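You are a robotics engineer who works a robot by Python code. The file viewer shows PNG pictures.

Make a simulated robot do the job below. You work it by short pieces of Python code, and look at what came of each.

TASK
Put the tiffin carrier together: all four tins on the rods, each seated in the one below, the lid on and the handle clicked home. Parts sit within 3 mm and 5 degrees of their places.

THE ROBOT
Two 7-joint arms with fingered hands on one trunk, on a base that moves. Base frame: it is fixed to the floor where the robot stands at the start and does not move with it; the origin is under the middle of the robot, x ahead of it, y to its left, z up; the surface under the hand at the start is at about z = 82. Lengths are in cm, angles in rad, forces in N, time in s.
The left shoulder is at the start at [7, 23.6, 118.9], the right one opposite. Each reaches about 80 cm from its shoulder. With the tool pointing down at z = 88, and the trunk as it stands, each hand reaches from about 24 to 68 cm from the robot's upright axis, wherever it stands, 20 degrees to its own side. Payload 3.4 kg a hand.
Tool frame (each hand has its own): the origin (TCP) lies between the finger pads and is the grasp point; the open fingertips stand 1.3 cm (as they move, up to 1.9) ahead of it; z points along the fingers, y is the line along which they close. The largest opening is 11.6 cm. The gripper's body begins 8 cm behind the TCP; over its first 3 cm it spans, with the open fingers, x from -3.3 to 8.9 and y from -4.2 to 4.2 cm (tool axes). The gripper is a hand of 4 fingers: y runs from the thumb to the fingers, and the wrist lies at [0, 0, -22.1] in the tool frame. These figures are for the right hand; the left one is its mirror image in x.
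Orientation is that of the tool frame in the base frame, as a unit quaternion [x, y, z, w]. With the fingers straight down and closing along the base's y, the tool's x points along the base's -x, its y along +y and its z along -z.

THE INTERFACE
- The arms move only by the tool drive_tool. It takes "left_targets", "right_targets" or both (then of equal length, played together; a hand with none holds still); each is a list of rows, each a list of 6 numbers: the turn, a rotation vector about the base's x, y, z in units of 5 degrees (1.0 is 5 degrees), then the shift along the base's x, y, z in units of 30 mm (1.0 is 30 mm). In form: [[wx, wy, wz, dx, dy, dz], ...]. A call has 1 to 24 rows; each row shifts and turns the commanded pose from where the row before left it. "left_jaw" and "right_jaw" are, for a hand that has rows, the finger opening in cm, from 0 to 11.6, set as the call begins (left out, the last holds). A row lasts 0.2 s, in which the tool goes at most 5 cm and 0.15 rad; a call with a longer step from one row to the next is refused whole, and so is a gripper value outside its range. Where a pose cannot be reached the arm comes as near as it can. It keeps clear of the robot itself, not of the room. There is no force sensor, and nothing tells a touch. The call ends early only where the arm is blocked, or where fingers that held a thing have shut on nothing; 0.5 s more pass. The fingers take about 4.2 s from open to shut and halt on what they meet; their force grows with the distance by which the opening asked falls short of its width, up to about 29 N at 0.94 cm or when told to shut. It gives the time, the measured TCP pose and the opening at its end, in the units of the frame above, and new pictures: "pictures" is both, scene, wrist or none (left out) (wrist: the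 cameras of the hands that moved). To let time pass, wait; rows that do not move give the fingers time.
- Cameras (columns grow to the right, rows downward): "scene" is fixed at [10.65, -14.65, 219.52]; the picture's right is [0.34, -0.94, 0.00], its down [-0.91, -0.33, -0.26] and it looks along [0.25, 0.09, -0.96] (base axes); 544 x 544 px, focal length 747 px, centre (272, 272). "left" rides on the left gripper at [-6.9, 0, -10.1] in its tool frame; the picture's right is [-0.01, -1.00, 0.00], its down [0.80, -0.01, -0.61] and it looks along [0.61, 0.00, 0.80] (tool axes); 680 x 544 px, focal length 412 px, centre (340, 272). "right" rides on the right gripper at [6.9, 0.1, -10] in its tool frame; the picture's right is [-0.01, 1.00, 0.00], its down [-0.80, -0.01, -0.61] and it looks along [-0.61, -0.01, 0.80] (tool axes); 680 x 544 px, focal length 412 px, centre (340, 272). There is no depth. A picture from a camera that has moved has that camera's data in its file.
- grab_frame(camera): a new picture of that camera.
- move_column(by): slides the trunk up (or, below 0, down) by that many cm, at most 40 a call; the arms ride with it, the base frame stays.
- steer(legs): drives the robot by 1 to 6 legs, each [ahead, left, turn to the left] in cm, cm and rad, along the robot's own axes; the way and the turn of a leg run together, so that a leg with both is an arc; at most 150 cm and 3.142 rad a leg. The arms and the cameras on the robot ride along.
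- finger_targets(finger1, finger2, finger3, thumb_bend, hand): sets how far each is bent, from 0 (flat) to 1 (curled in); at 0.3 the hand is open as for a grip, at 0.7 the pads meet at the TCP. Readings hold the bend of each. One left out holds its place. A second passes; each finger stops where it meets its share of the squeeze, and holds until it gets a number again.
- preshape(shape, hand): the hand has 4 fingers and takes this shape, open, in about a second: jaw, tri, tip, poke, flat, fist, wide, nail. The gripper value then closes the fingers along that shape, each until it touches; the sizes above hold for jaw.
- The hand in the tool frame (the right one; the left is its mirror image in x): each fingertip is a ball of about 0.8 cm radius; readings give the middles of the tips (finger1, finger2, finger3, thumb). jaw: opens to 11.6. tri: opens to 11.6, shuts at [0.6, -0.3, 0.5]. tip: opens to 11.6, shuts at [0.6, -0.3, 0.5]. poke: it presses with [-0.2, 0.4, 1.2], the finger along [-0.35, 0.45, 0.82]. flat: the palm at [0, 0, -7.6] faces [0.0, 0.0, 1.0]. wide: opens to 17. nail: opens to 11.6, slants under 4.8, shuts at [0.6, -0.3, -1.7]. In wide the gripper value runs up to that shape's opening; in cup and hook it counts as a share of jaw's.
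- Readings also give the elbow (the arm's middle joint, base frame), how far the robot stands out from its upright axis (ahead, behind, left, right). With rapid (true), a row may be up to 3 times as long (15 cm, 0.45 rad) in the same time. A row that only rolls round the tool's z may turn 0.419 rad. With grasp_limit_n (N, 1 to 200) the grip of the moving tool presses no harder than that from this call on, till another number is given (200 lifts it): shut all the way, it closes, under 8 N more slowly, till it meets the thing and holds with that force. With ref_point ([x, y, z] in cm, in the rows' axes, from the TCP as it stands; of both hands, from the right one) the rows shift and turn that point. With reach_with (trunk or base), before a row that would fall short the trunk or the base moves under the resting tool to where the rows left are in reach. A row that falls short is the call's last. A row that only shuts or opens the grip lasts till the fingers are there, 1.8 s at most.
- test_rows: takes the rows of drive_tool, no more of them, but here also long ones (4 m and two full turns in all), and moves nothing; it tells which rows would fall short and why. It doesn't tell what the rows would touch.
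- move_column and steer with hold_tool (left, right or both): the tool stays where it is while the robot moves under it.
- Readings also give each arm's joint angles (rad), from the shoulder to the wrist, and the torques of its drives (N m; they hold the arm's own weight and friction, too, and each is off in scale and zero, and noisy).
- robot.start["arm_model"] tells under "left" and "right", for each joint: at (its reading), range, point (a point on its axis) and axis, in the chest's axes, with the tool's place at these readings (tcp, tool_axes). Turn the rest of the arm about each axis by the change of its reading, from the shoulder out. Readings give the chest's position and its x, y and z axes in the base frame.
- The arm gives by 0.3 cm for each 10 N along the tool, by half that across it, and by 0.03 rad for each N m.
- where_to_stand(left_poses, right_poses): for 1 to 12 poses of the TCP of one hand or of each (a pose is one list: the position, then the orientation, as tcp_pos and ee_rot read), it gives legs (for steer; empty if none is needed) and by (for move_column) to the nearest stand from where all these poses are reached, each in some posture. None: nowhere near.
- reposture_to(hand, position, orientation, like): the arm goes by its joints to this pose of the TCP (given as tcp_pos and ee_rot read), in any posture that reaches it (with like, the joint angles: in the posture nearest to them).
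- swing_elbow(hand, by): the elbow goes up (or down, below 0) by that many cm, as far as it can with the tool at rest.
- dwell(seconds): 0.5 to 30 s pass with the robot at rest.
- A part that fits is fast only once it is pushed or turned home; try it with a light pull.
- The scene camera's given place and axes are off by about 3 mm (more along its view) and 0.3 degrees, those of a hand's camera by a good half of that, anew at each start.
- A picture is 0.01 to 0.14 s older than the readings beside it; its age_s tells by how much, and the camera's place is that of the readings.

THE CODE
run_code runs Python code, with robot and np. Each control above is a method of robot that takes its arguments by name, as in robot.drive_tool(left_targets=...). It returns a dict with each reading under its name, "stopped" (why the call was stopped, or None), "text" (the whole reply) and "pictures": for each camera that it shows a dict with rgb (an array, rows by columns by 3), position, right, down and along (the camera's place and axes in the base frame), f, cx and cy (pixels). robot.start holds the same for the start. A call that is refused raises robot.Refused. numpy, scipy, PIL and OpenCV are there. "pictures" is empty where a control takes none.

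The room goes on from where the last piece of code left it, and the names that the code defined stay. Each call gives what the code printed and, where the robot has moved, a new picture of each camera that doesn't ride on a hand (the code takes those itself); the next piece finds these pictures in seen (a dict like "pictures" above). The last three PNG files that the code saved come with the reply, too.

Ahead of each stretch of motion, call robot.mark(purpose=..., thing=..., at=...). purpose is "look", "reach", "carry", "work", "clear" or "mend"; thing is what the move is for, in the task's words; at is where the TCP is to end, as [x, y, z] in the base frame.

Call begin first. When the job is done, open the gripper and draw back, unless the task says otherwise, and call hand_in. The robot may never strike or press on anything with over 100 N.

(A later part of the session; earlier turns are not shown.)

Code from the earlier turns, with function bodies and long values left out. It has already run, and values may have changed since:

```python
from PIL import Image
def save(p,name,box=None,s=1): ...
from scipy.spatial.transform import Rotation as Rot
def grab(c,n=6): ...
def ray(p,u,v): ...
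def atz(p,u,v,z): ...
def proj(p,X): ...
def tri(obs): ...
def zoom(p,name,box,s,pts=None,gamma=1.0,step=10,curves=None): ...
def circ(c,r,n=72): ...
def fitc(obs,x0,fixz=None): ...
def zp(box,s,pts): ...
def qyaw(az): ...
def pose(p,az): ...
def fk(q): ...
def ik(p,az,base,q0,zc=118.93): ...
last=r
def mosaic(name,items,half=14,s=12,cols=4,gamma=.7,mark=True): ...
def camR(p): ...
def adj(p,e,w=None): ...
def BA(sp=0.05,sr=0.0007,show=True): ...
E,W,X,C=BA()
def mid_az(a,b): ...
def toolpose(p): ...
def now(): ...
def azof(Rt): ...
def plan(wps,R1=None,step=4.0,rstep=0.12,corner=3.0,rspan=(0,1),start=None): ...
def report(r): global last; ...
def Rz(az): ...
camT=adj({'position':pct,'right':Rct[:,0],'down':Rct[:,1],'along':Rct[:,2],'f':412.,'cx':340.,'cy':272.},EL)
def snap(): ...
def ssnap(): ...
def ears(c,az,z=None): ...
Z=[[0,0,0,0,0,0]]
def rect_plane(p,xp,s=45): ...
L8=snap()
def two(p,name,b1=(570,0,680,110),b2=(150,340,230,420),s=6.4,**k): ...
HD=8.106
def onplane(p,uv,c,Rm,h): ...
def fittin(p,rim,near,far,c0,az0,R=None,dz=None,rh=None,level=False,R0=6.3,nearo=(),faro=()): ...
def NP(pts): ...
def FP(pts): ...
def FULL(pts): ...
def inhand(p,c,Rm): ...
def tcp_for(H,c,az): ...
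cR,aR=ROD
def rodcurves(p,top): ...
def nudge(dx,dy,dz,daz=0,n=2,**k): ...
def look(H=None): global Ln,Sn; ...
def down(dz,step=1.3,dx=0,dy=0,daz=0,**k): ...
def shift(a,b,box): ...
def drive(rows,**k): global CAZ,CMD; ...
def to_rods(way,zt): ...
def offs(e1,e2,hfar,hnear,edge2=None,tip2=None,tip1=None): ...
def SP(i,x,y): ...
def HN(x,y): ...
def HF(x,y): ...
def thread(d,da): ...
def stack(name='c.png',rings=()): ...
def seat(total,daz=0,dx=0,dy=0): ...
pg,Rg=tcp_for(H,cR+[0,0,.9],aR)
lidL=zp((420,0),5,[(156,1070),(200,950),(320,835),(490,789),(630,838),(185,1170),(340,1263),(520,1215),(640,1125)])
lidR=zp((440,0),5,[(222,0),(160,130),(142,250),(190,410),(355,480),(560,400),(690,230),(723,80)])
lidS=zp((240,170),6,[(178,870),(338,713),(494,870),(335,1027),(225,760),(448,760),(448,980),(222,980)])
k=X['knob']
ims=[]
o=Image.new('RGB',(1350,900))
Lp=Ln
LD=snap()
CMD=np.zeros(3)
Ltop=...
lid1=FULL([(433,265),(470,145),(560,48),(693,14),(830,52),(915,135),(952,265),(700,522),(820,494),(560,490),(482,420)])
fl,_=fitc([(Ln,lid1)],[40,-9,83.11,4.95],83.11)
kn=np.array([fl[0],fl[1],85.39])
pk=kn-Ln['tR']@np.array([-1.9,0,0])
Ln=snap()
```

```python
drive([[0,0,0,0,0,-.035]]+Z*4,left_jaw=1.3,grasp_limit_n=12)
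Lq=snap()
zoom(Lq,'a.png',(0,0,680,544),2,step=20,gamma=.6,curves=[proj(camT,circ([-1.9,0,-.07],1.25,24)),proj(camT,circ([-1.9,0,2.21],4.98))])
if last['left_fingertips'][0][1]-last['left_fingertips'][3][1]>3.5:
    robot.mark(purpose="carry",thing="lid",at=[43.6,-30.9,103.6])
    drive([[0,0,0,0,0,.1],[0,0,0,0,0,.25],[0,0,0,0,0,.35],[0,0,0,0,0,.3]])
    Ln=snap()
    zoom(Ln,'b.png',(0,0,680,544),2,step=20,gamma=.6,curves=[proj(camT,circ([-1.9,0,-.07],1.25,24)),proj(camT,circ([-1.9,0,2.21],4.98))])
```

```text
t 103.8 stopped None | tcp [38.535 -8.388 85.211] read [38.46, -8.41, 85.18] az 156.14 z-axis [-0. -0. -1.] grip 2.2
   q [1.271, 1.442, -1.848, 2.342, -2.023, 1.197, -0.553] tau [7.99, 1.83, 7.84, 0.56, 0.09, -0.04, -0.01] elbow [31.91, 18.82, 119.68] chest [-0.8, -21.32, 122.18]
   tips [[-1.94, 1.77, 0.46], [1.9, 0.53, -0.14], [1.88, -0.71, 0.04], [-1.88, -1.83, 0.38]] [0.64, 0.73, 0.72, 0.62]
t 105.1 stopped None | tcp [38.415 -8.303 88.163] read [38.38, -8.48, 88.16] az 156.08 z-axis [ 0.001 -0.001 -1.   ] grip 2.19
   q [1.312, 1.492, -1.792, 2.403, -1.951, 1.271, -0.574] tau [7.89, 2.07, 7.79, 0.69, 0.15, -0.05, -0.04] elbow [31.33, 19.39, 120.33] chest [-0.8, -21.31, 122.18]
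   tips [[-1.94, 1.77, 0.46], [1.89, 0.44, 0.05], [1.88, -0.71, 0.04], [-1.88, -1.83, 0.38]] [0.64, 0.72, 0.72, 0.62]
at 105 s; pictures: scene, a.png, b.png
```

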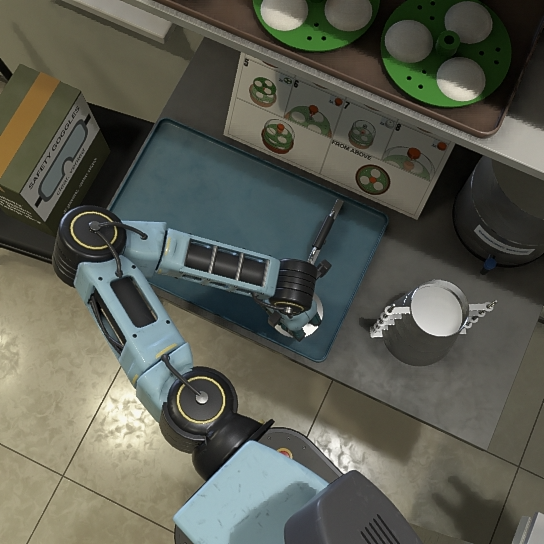

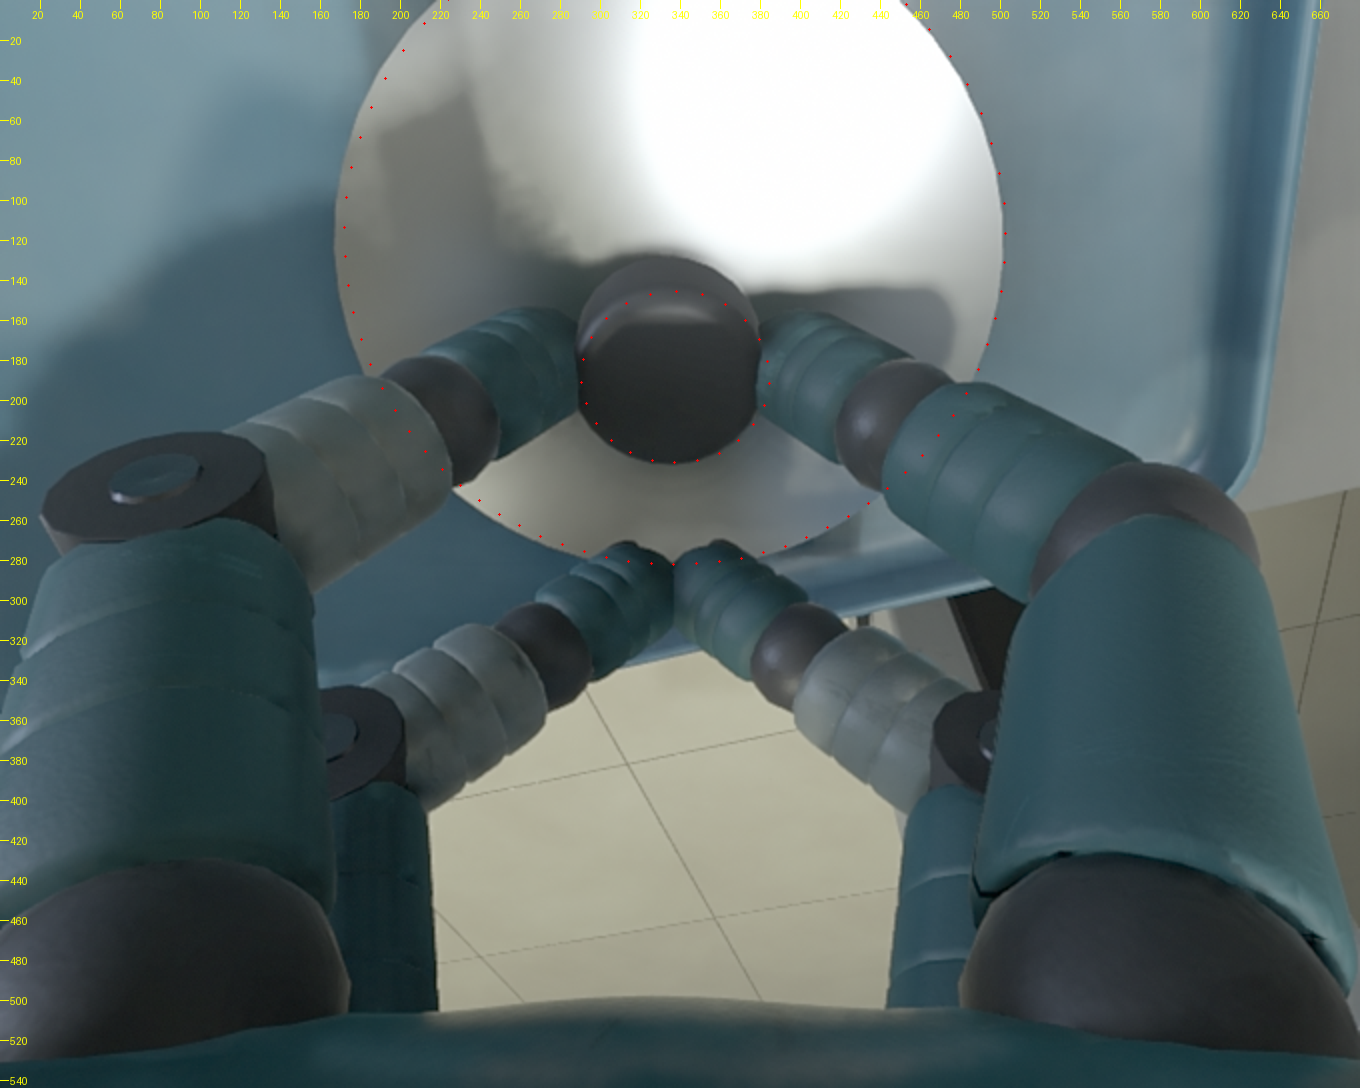

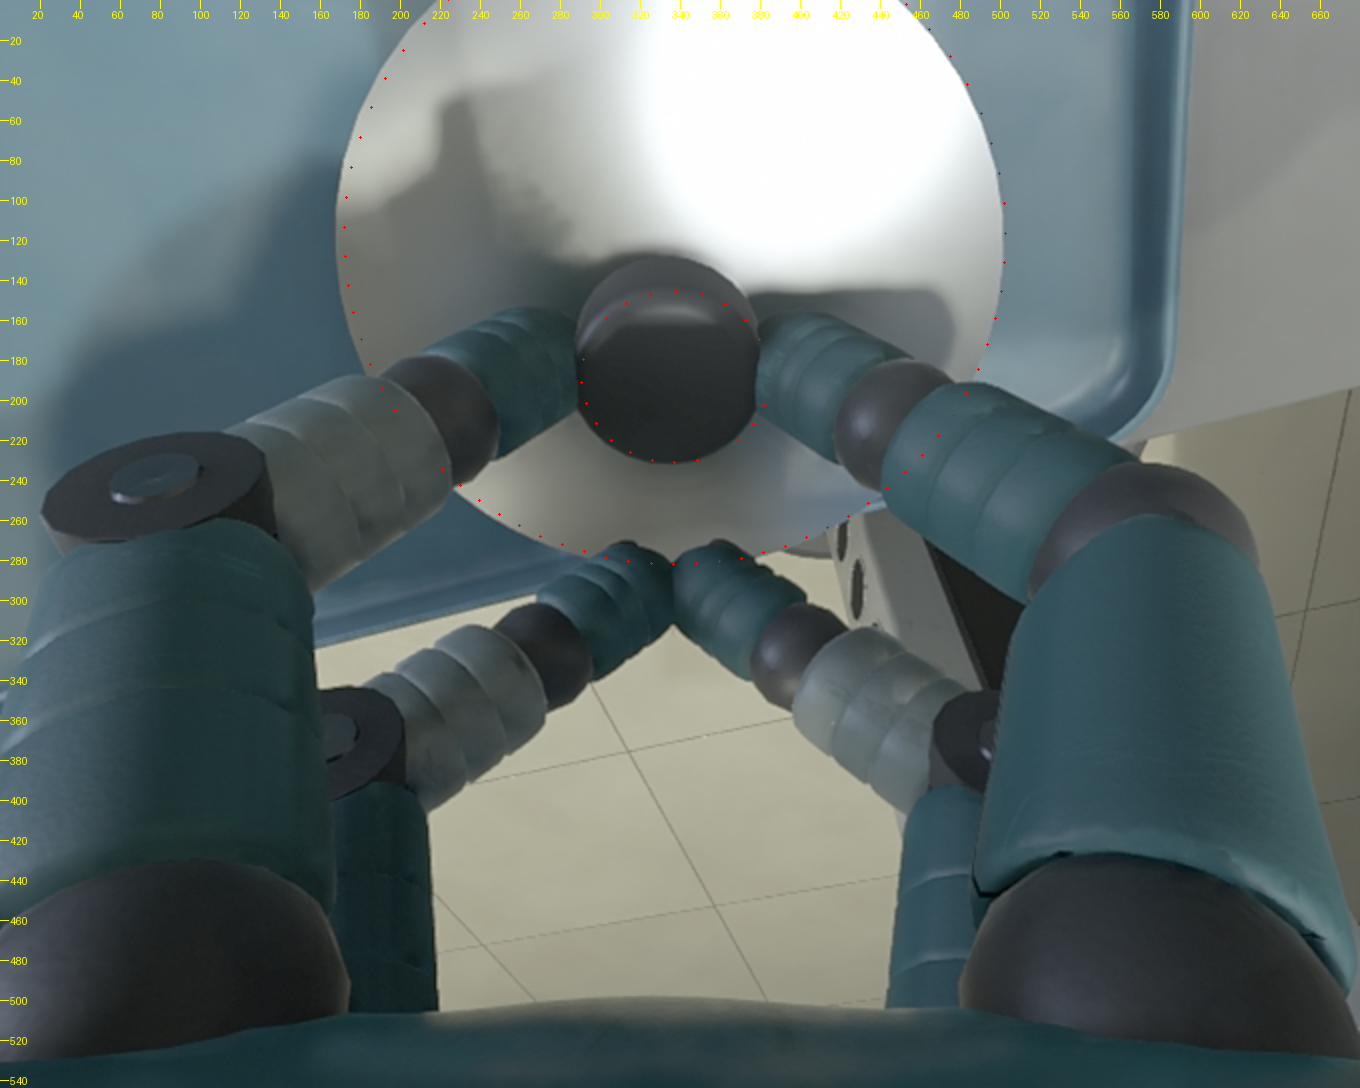

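```python
Lh=Ln
p0,R0_=now()
xy=p0[:2]-CMD[:2]+(Rz(156.1)@np.array([1.8,.036,0]))[:2];print(xy)
rows=plan([[39,-9,100],[41,-13,109.6],[xy[0],xy[1],109.6],[xy[0],xy[1],104.8]],step=3.3,corner=3)
t=robot.test_rows(left_targets=rows)['text'];print(len(rows),t)
if 'every row' in t:
    drive(rows)
    Ln=snap();Sn=ssnap()
    zoom(Ln,'b.png',(0,0,680,544),2,step=20,gamma=.8,pts=proj(Ln,[X['rod1t'],X['rod2t']]),curves=[proj(camT,circ([-1.87,.08,-.1],1.25,24)),proj(camT,circ([-1.87,.08,2.15],5.0))])
    stack(rings=[(Ln['tp'][2]-2.15,4.98)])
```

```text
[ 43.669 -30.782]
15 every row is in reach
left fingertips at the last pose, as now bent (base frame): [[46.1, -30.1, 104.4], [42.1, -29.7, 104.8], [41.6, -30.8, 104.8], [44.7, -33.4, 104.5]]
t 109.0 stopped None | tcp [ 43.632 -30.977 104.722] read [43.58, -31.02, 104.81] az 156.10 z-axis [ 0.003  0.004 -1.   ] grip 2.18
   q [1.655, 0.632, -1.52, 1.829, -1.484, 1.653, -0.344] tau [15.8, -0.54, 9.76, -0.9, 0.02, -0.03, 0.07] elbow [42.66, -0.69, 124.52] chest [-0.78, -21.41, 122.26]
   tips [[-1.94, 1.77, 0.46], [1.89, 0.44, 0.05], [1.88, -0.71, 0.04], [-1.88, -1.83, 0.38]] [0.64, 0.72, 0.72, 0.62]
at 109 s; pictures: scene, b.png, c.png
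```

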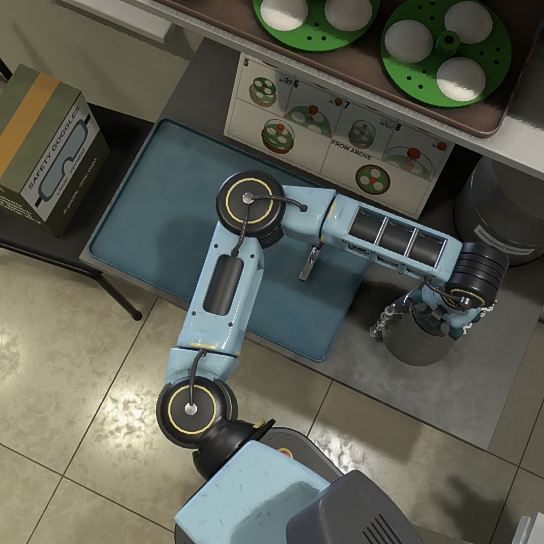

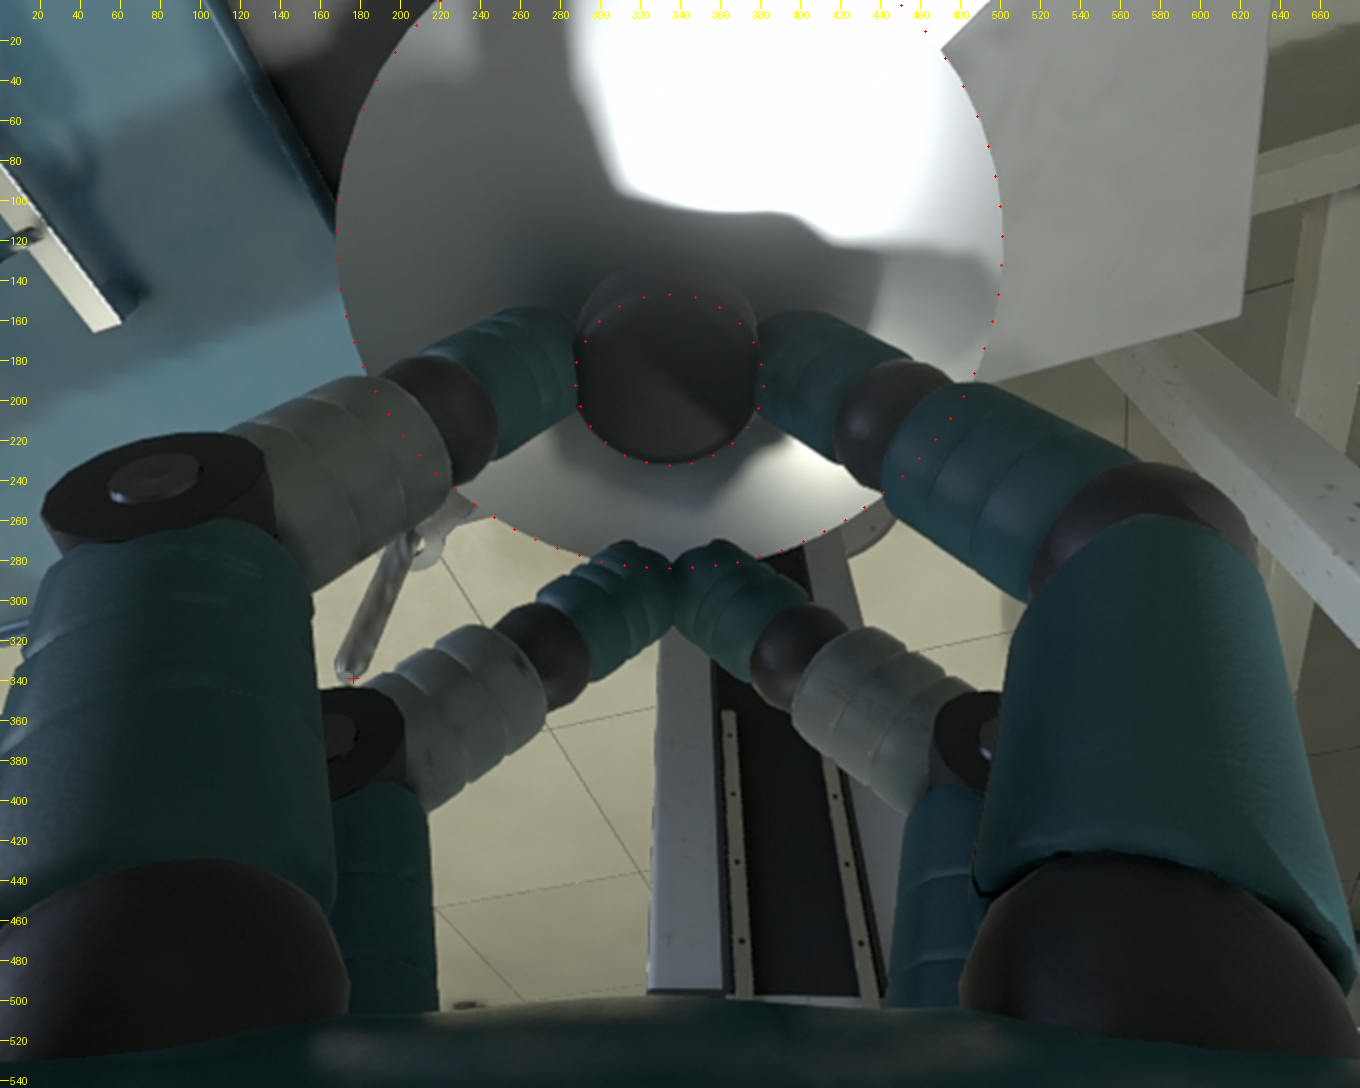

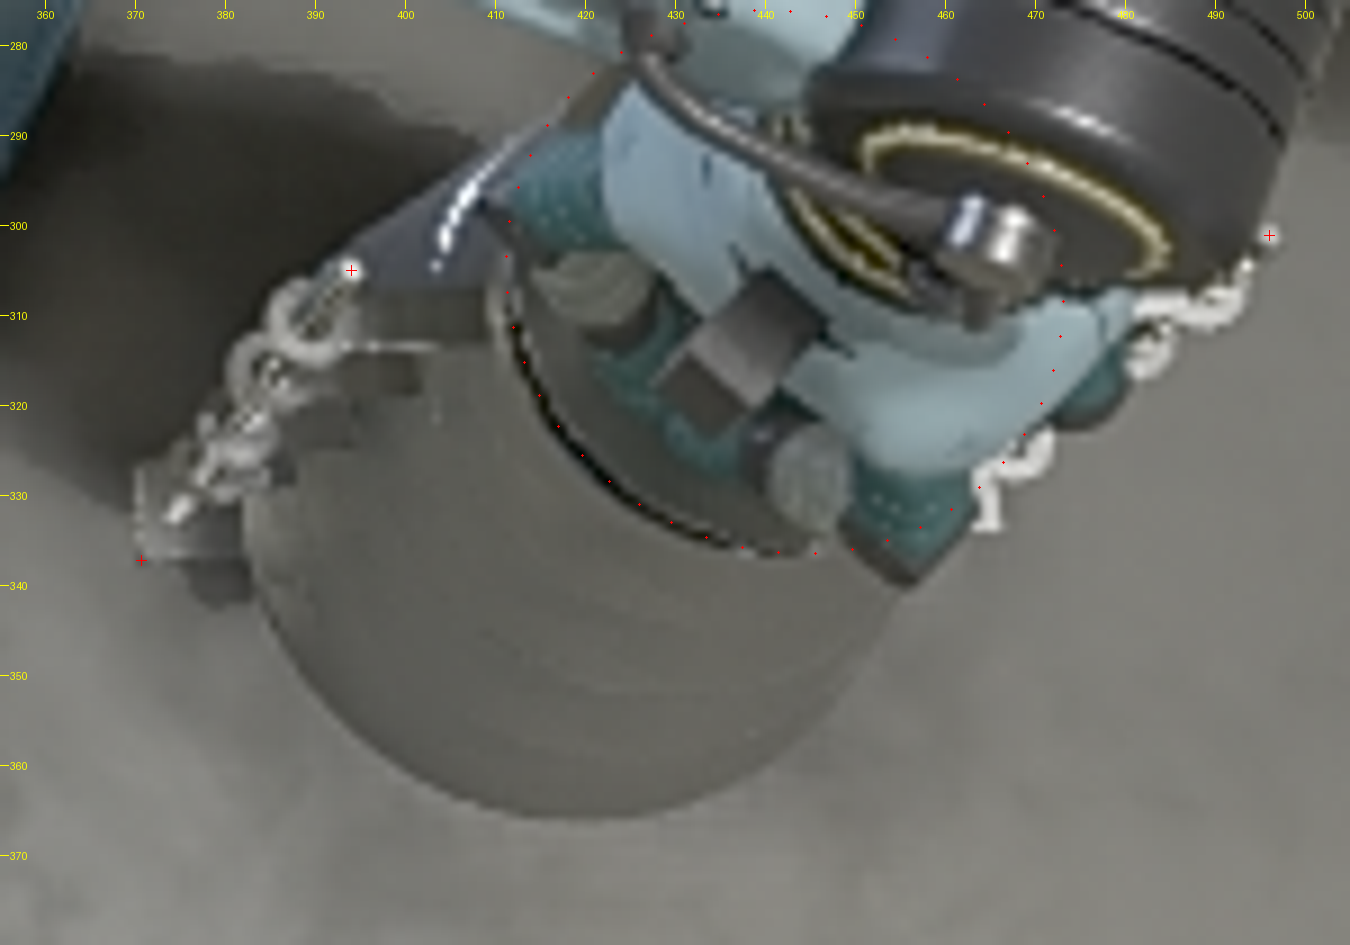

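```python
drive([[0,0,0,-.03,.033,-.08],[0,0,0,0,0,-.14],[0,0,0,0,0,-.13],[0,0,0,0,0,-.1]])
Ln=snap();Sn=ssnap()
zoom(Ln,'b.png',(0,0,680,544),2,step=20,gamma=.8,pts=proj(Ln,[X['rod1t'],X['rod2t']]),curves=[proj(camT,circ([-1.87,.08,-.1],1.25,24)),proj(camT,circ([-1.87,.08,2.15],5.0))])
stack(rings=[(101.43,4.98)])
```

```text
t 110.2 stopped None | tcp [ 43.493 -30.804 103.582] read [43.51, -30.82, 103.42] az 156.09 z-axis [ 0.003  0.001 -1.   ] grip 2.18
   q [1.634, 0.641, -1.534, 1.847, -1.508, 1.63, -0.339] tau [14.96, 0.28, 9.01, -0.56, 0.06, -0.07, 0.05] elbow [42.6, -0.41, 123.82] chest [-0.78, -21.42, 122.26]
   tips [[-1.94, 1.77, 0.46], [1.89, 0.44, 0.05], [1.88, -0.71, 0.04], [-1.88, -1.83, 0.38]] [0.64, 0.72, 0.72, 0.62]
at 110 s; pictures: scene, b.png, c.png
```

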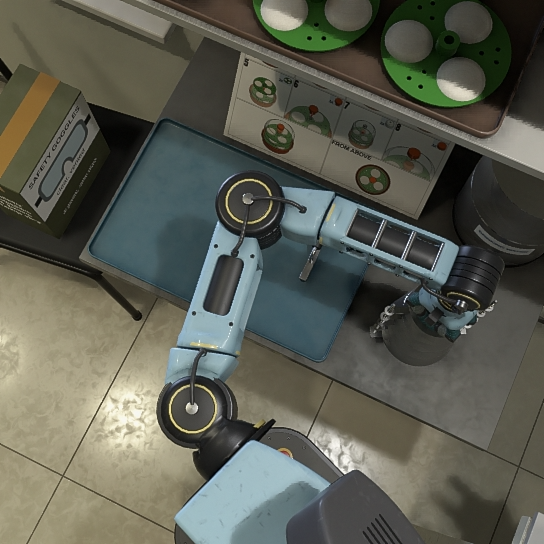

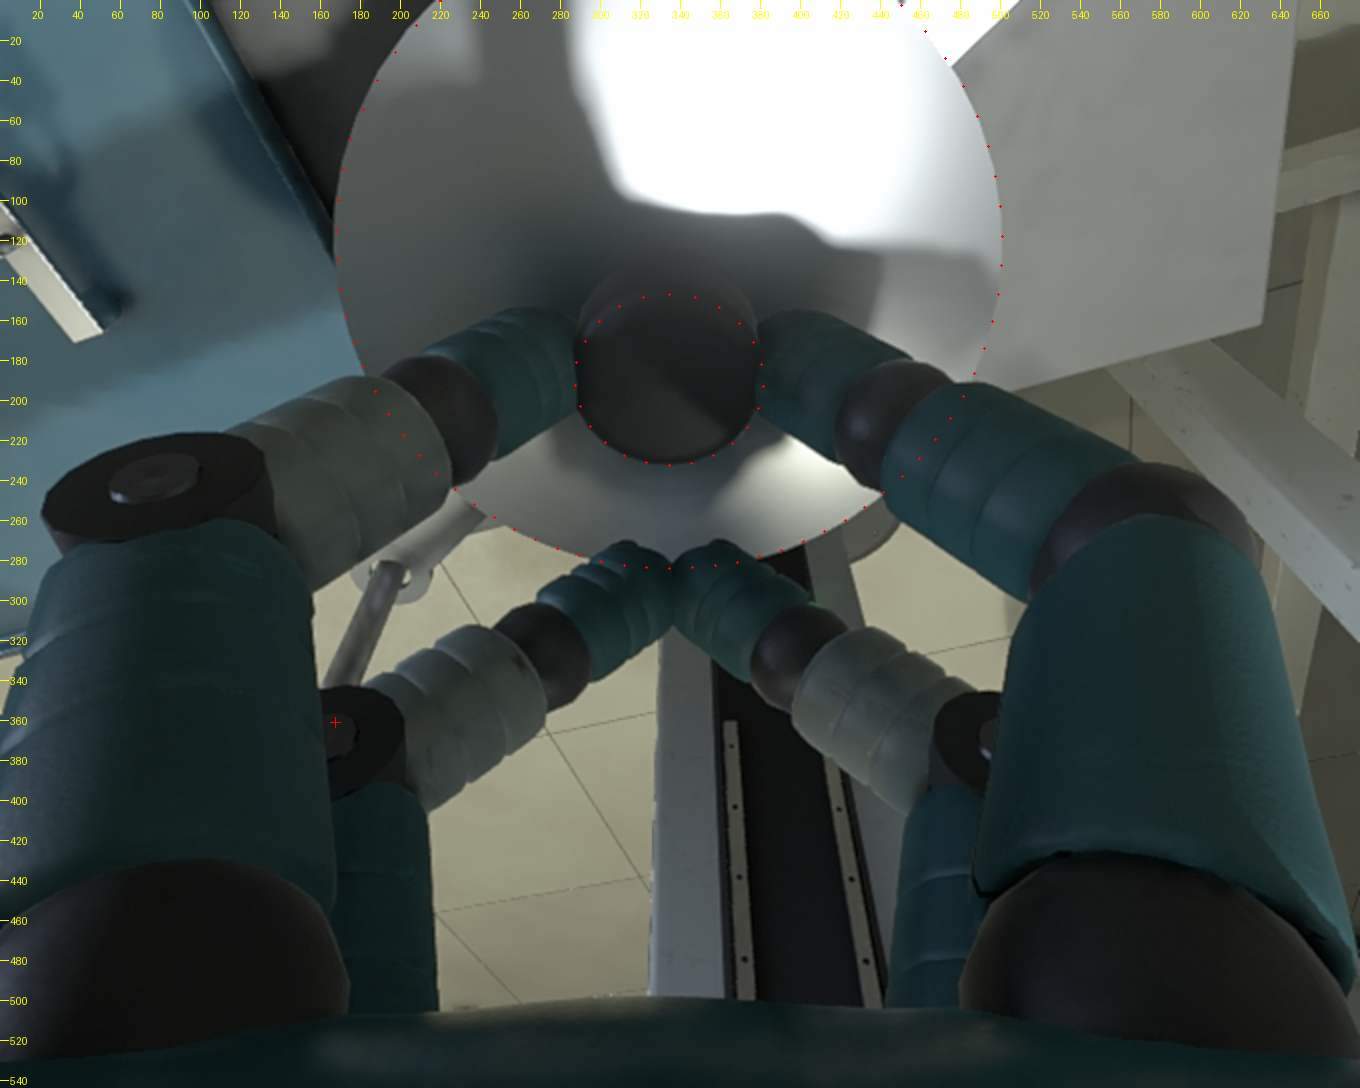

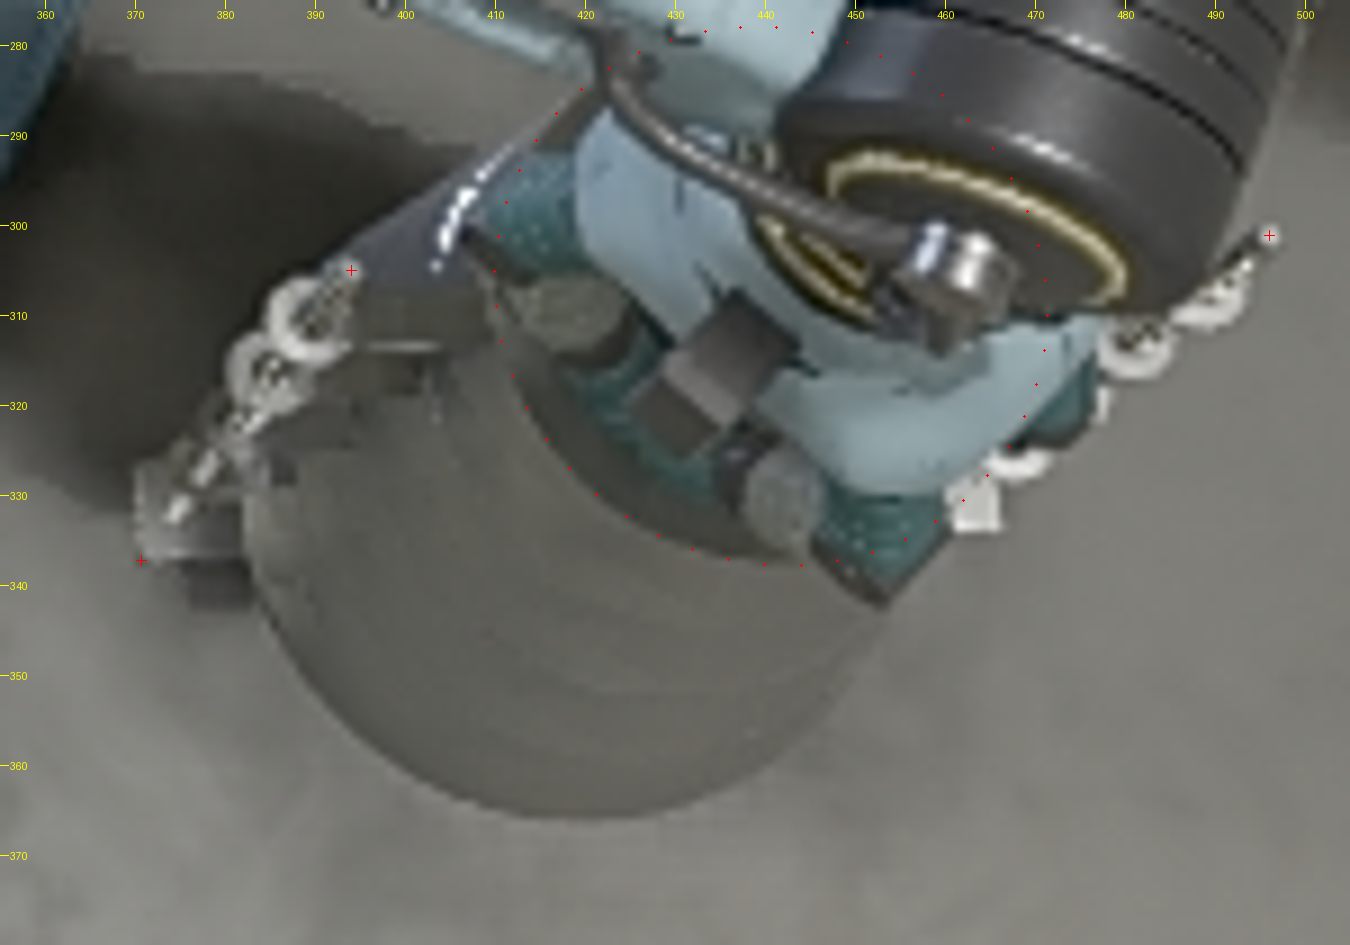

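```python
robot.mark(purpose="work",thing="lid",at=[43.5,-30.8,103.3])
Lp=Ln
drive([[0,0,0,0,0,-.1]])
Ln=snap();Sn=ssnap()
print('ear',shift(Lp,Ln,(180,285,225,330)),'knob',shift(Lp,Ln,(295,200,375,240)),'edge',shift(Lp,Ln,(475,30,510,160)))
zoom(Ln,'b.png',(0,0,680,544),2,step=20,gamma=.8,pts=proj(Ln,[X['rod1t']*[1,1,0]+[0,0,100.71]]),curves=[proj(camT,circ([-1.87,.08,-.1],1.25,24)),proj(camT,circ([-1.87,.08,2.15],5.0))])
# handle, from the earlier pictures
hn=(X['bar_n_l']+X['bar_n_r'])/2;hf=(X['bar_f_l']+X['bar_f_r'])/2
cH,aH=mid_az(hn,hf);print(cH,aH,np.linalg.norm(hn-hf))
print(tri([(C['S'],240+452/6,170+463/6),(C['L0'],420+735/5,425/5),(C['R0'],440+390/5,942/5)]))
def hcurves(p,c,Rm,zs=-1.9,zg=4.25):
    cs=[]
    for s in (1,-1):
        cs.append(proj(p,circ([s*HD,0,zs],.72,24)@Rm.T+c))
        t=np.linspace(0,2*np.pi,20);cs.append(proj(p,np.stack([0*t+s*3.25,.8*np.cos(t),zg+.8*np.sin(t)],1)@Rm.T+c))
        cs.append(proj(p,np.array([[s*8.8,.7,0],[s*8.8,-.7,0]])@Rm.T+c))
    cs.append(proj(p,circ([0,0,zs],1.0,24)@Rm.T+c))
    return cs
RH=Rot.from_euler('z',aH,degrees=True).as_matrix()
a=zoom(C['R0'],None,(450,100,550,280),6,gamma=.7,curves=hcurves(C['R0'],cH,RH));b=zoom(C['L0'],None,(490,0,620,160),6,gamma=.7,curves=hcurves(C['L0'],cH,RH))
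o=Image.new('RGB',(1390,1080));o.paste(a,(0,0));o.paste(b,(605,0));o.save('a.png')
zoom(Ltop,'c.png',(0,20,120,160),7,gamma=.55,curves=hcurves(Ltop,cH,RH))
```

```text
t 110.7 stopped None | tcp [ 43.506 -30.738 103.302] read [43.51, -30.86, 103.37] az 156.01 z-axis [ 0.007  0.002 -1.   ] grip 2.18
   q [1.63, 0.641, -1.536, 1.845, -1.511, 1.628, -0.339] tau [12.13, -0.1, 6.45, -0.92, 0.19, -0.16, -0.04] elbow [42.6, -0.41, 123.82] chest [-0.73, -21.39, 122.28]
   tips [[-1.94, 1.77, 0.46], [1.89, 0.44, 0.05], [1.88, -0.71, 0.04], [-1.88, -1.83, 0.38]] [0.64, 0.72, 0.72, 0.62]
ear (0, 0, 0.98) knob (0, 1, 0.99) edge (0, 1, 0.99)
[55.567 -9.05  84.294] 174.17498759974012 17.61433784444121
(array([52.316, -8.584, 88.315]), [array([0.04, 0.01]), array([-0.37,  0.27]), array([-0.12,  0.19])])
at 111 s; pictures: scene, b.png, a.png, c.png
```

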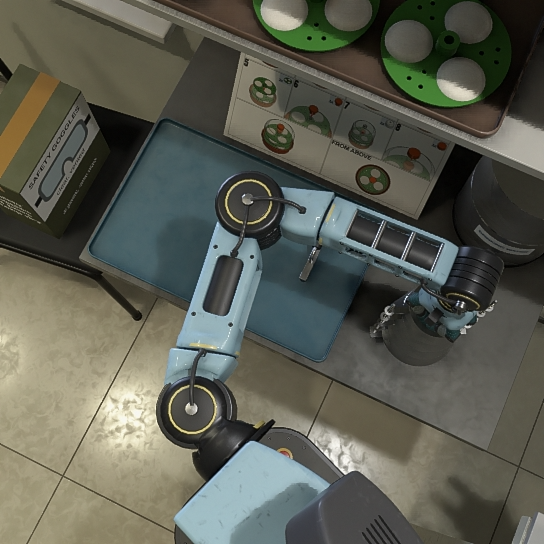

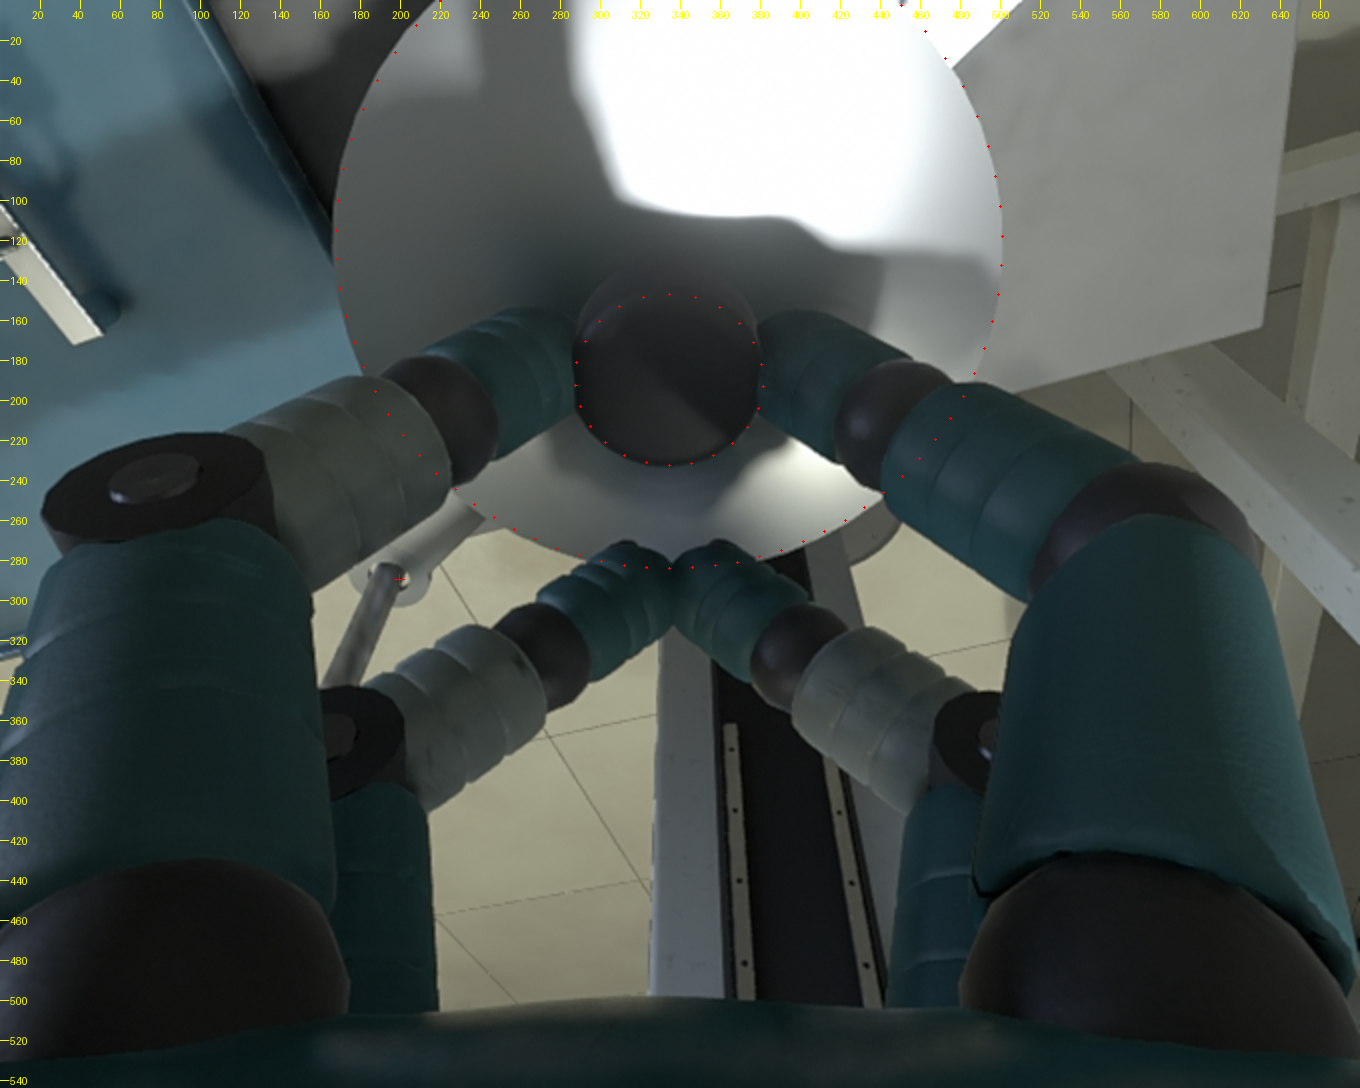

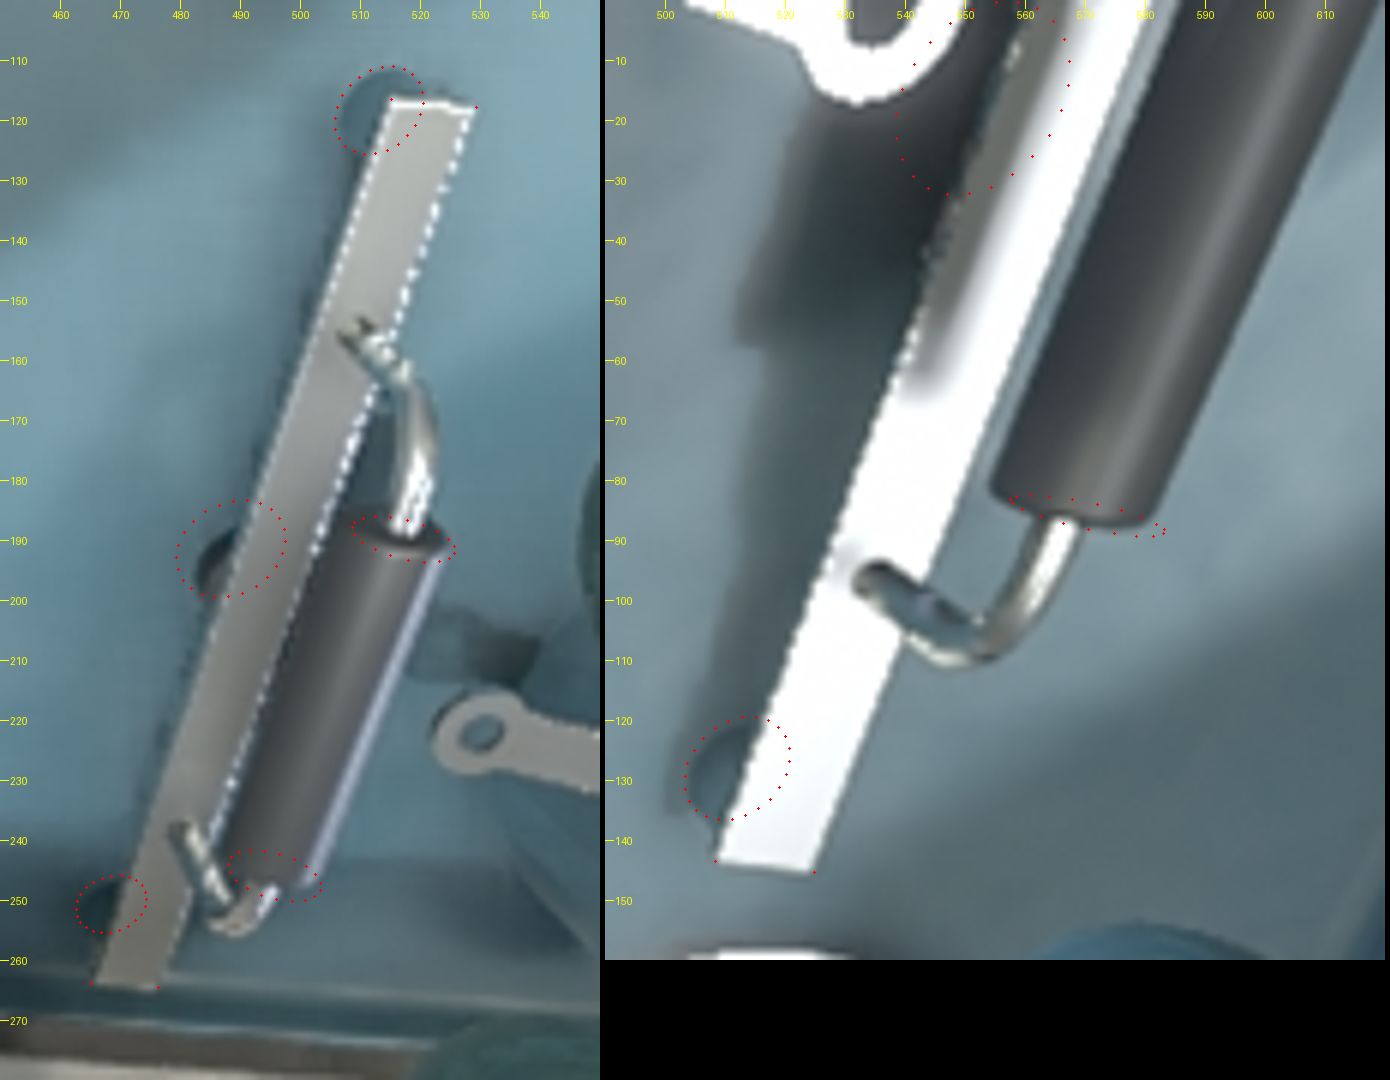

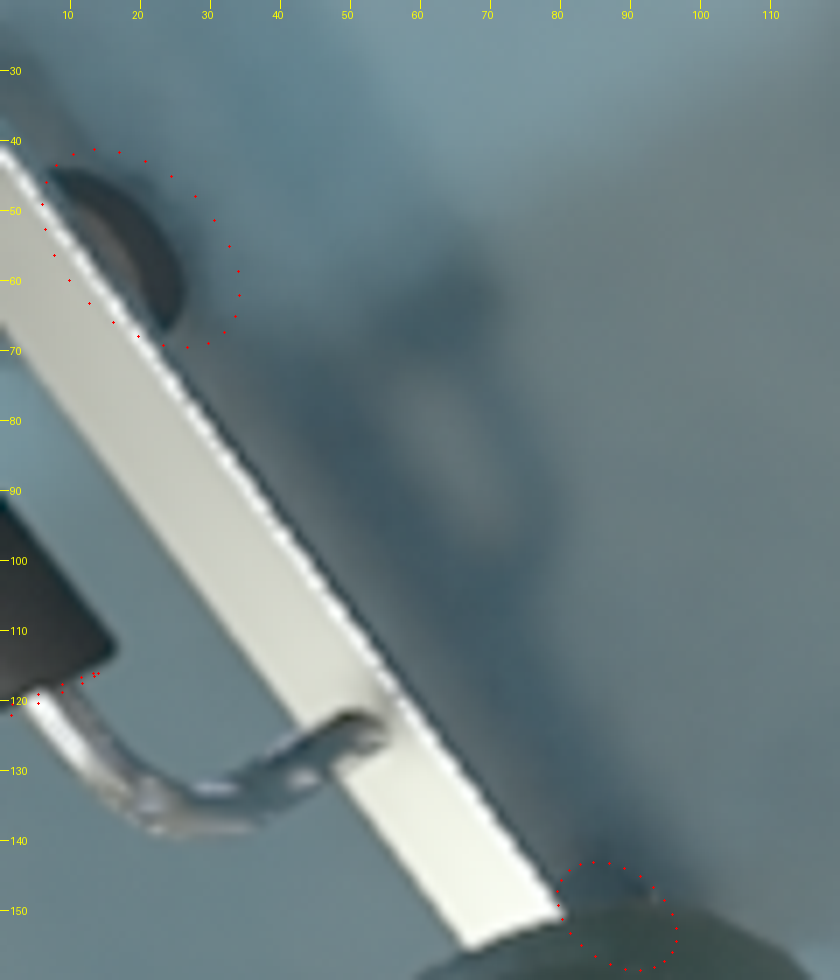

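```python
robot.mark(purpose="clear",thing="lid",at=[43.5,-30.8,108.5])
drive([[0,0,0,0,0,.12]]+Z*3+[[0,0,0,0,0,.1]],left_jaw=4.2)
print(last['left_grip_width'])
if last['left_grip_width']>3.6:
    drive([[0,0,0,0,0,.4],[0,0,0,0,0,.7],[0,0,0,0,0,.5]])
    Ltop=snap()
    robot.mark(purpose="reach",thing="handle",at=[55.57,-9.0,88.6])
    report(robot.preshape(shape='jaw',hand='left'))
    rows=plan([[50,-16,107],[55.57,-9.0,100],[55.57,-9.0,92]],Rz(174.2),corner=3)
    t=robot.test_rows(left_targets=rows)['text'];print(len(rows),t)
    if 'every row' in t:
        drive(rows,left_jaw=3.6)
        Ln=snap();Sn=ssnap();SL=Sn
        zoom(Ln,'a.png',(0,0,680,544),2,step=20,gamma=.7,curves=hcurves(Ln,cH,RH,zg=4.03))
        zoom(Ltop,'b.png',(0,0,680,544),2,step=20,gamma=.8,pts=proj(Ltop,[X['rod1t'],X['rod2t']]),curves=[proj(Ltop,circ([cR[0],cR[1],101.4],4.98)),proj(Ltop,circ([cR[0],cR[1],103.65],1.25,24))])
        stack(rings=[(101.4,4.98),(103.65,1.25)])
```

```text
t 112.0 stopped None | tcp [ 43.541 -30.743 103.758] read [43.63, -30.86, 103.78] az 156.10 z-axis [ 0.003  0.003 -1.   ] grip 4.22
   q [1.637, 0.639, -1.531, 1.841, -1.503, 1.637, -0.342] tau [16.39, 0.58, 9.76, -1.4, 0.12, 0.03, 0.0] elbow [42.59, -0.59, 123.87] chest [-0.68, -21.38, 122.25]
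   tips [[-1.87, 2.91, 0.48], [1.93, 2.78, 0.43], [1.86, -2.73, 0.37], [-1.96, -2.91, 0.5]] [0.56, 0.56, 0.56, 0.55]
4.22
t 113.3 stopped None | tcp [ 43.594 -30.831 108.527] read [43.56, -30.89, 108.43] az 156.05 z-axis [ 0.003  0.002 -1.   ] grip 4.22
   q [1.709, 0.625, -1.466, 1.808, -1.421, 1.726, -0.346] tau [16.53, 0.62, 9.51, -1.22, 0.06, 0.03, -0.05] elbow [42.69, -0.61, 125.86] chest [-0.67, -21.39, 122.25]
   tips [[-1.87, 2.91, 0.48], [1.93, 2.86, 0.43], [1.86, -2.73, 0.37], [-1.96, -2.91, 0.5]] [0.56, 0.56, 0.56, 0.55]
t 114.2 stopped None | tcp [ 43.595 -30.811 108.526] read [43.56, -30.87, 108.43] az 156.06 z-axis [ 0.003  0.003 -1.   ] grip 11.56
   q [1.709, 0.625, -1.466, 1.808, -1.421, 1.726, -0.346] tau [15.8, -0.18, 9.67, -0.97, 0.09, 0.0, 0.04] elbow [42.69, -0.61, 125.86] chest [-0.68, -21.38, 122.25]
   tips [[-1.8, 6.47, 0.47], [1.91, 6.51, 0.57], [1.85, -6.47, 0.46], [-1.87, -6.46, 0.46]] [0.31, 0.31, 0.31, 0.3]
11 every row is in reach
left fingertips at the last pose, as now bent (base frame): [[58.1, -2.8, 91.6], [54.3, -2.4, 91.6], [53.0, -15.3, 91.6], [56.8, -15.7, 91.6]]
t 117.4 stopped None | tcp [55.519 -8.889 92.017] read [55.57, -9.02, 91.93] az 174.22 z-axis [-0.004 -0.003 -1.   ] grip 3.63
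   q [1.421, 1.227, -1.627, 1.761, -1.655, 1.386, -0.688] tau [13.91, 0.16, 9.42, -0.68, 0.15, -0.02, 0.05] elbow [36.52, 14.36, 120.26] chest [-0.87, -21.37, 122.01]
   tips [[-1.86, 2.65, 0.52], [1.94, 2.55, 0.34], [1.92, -2.52, 0.37], [-1.94, -2.59, 0.47]] [0.58, 0.58, 0.58, 0.57]
at 117 s; pictures: scene, a.png, b.png, c.png
```

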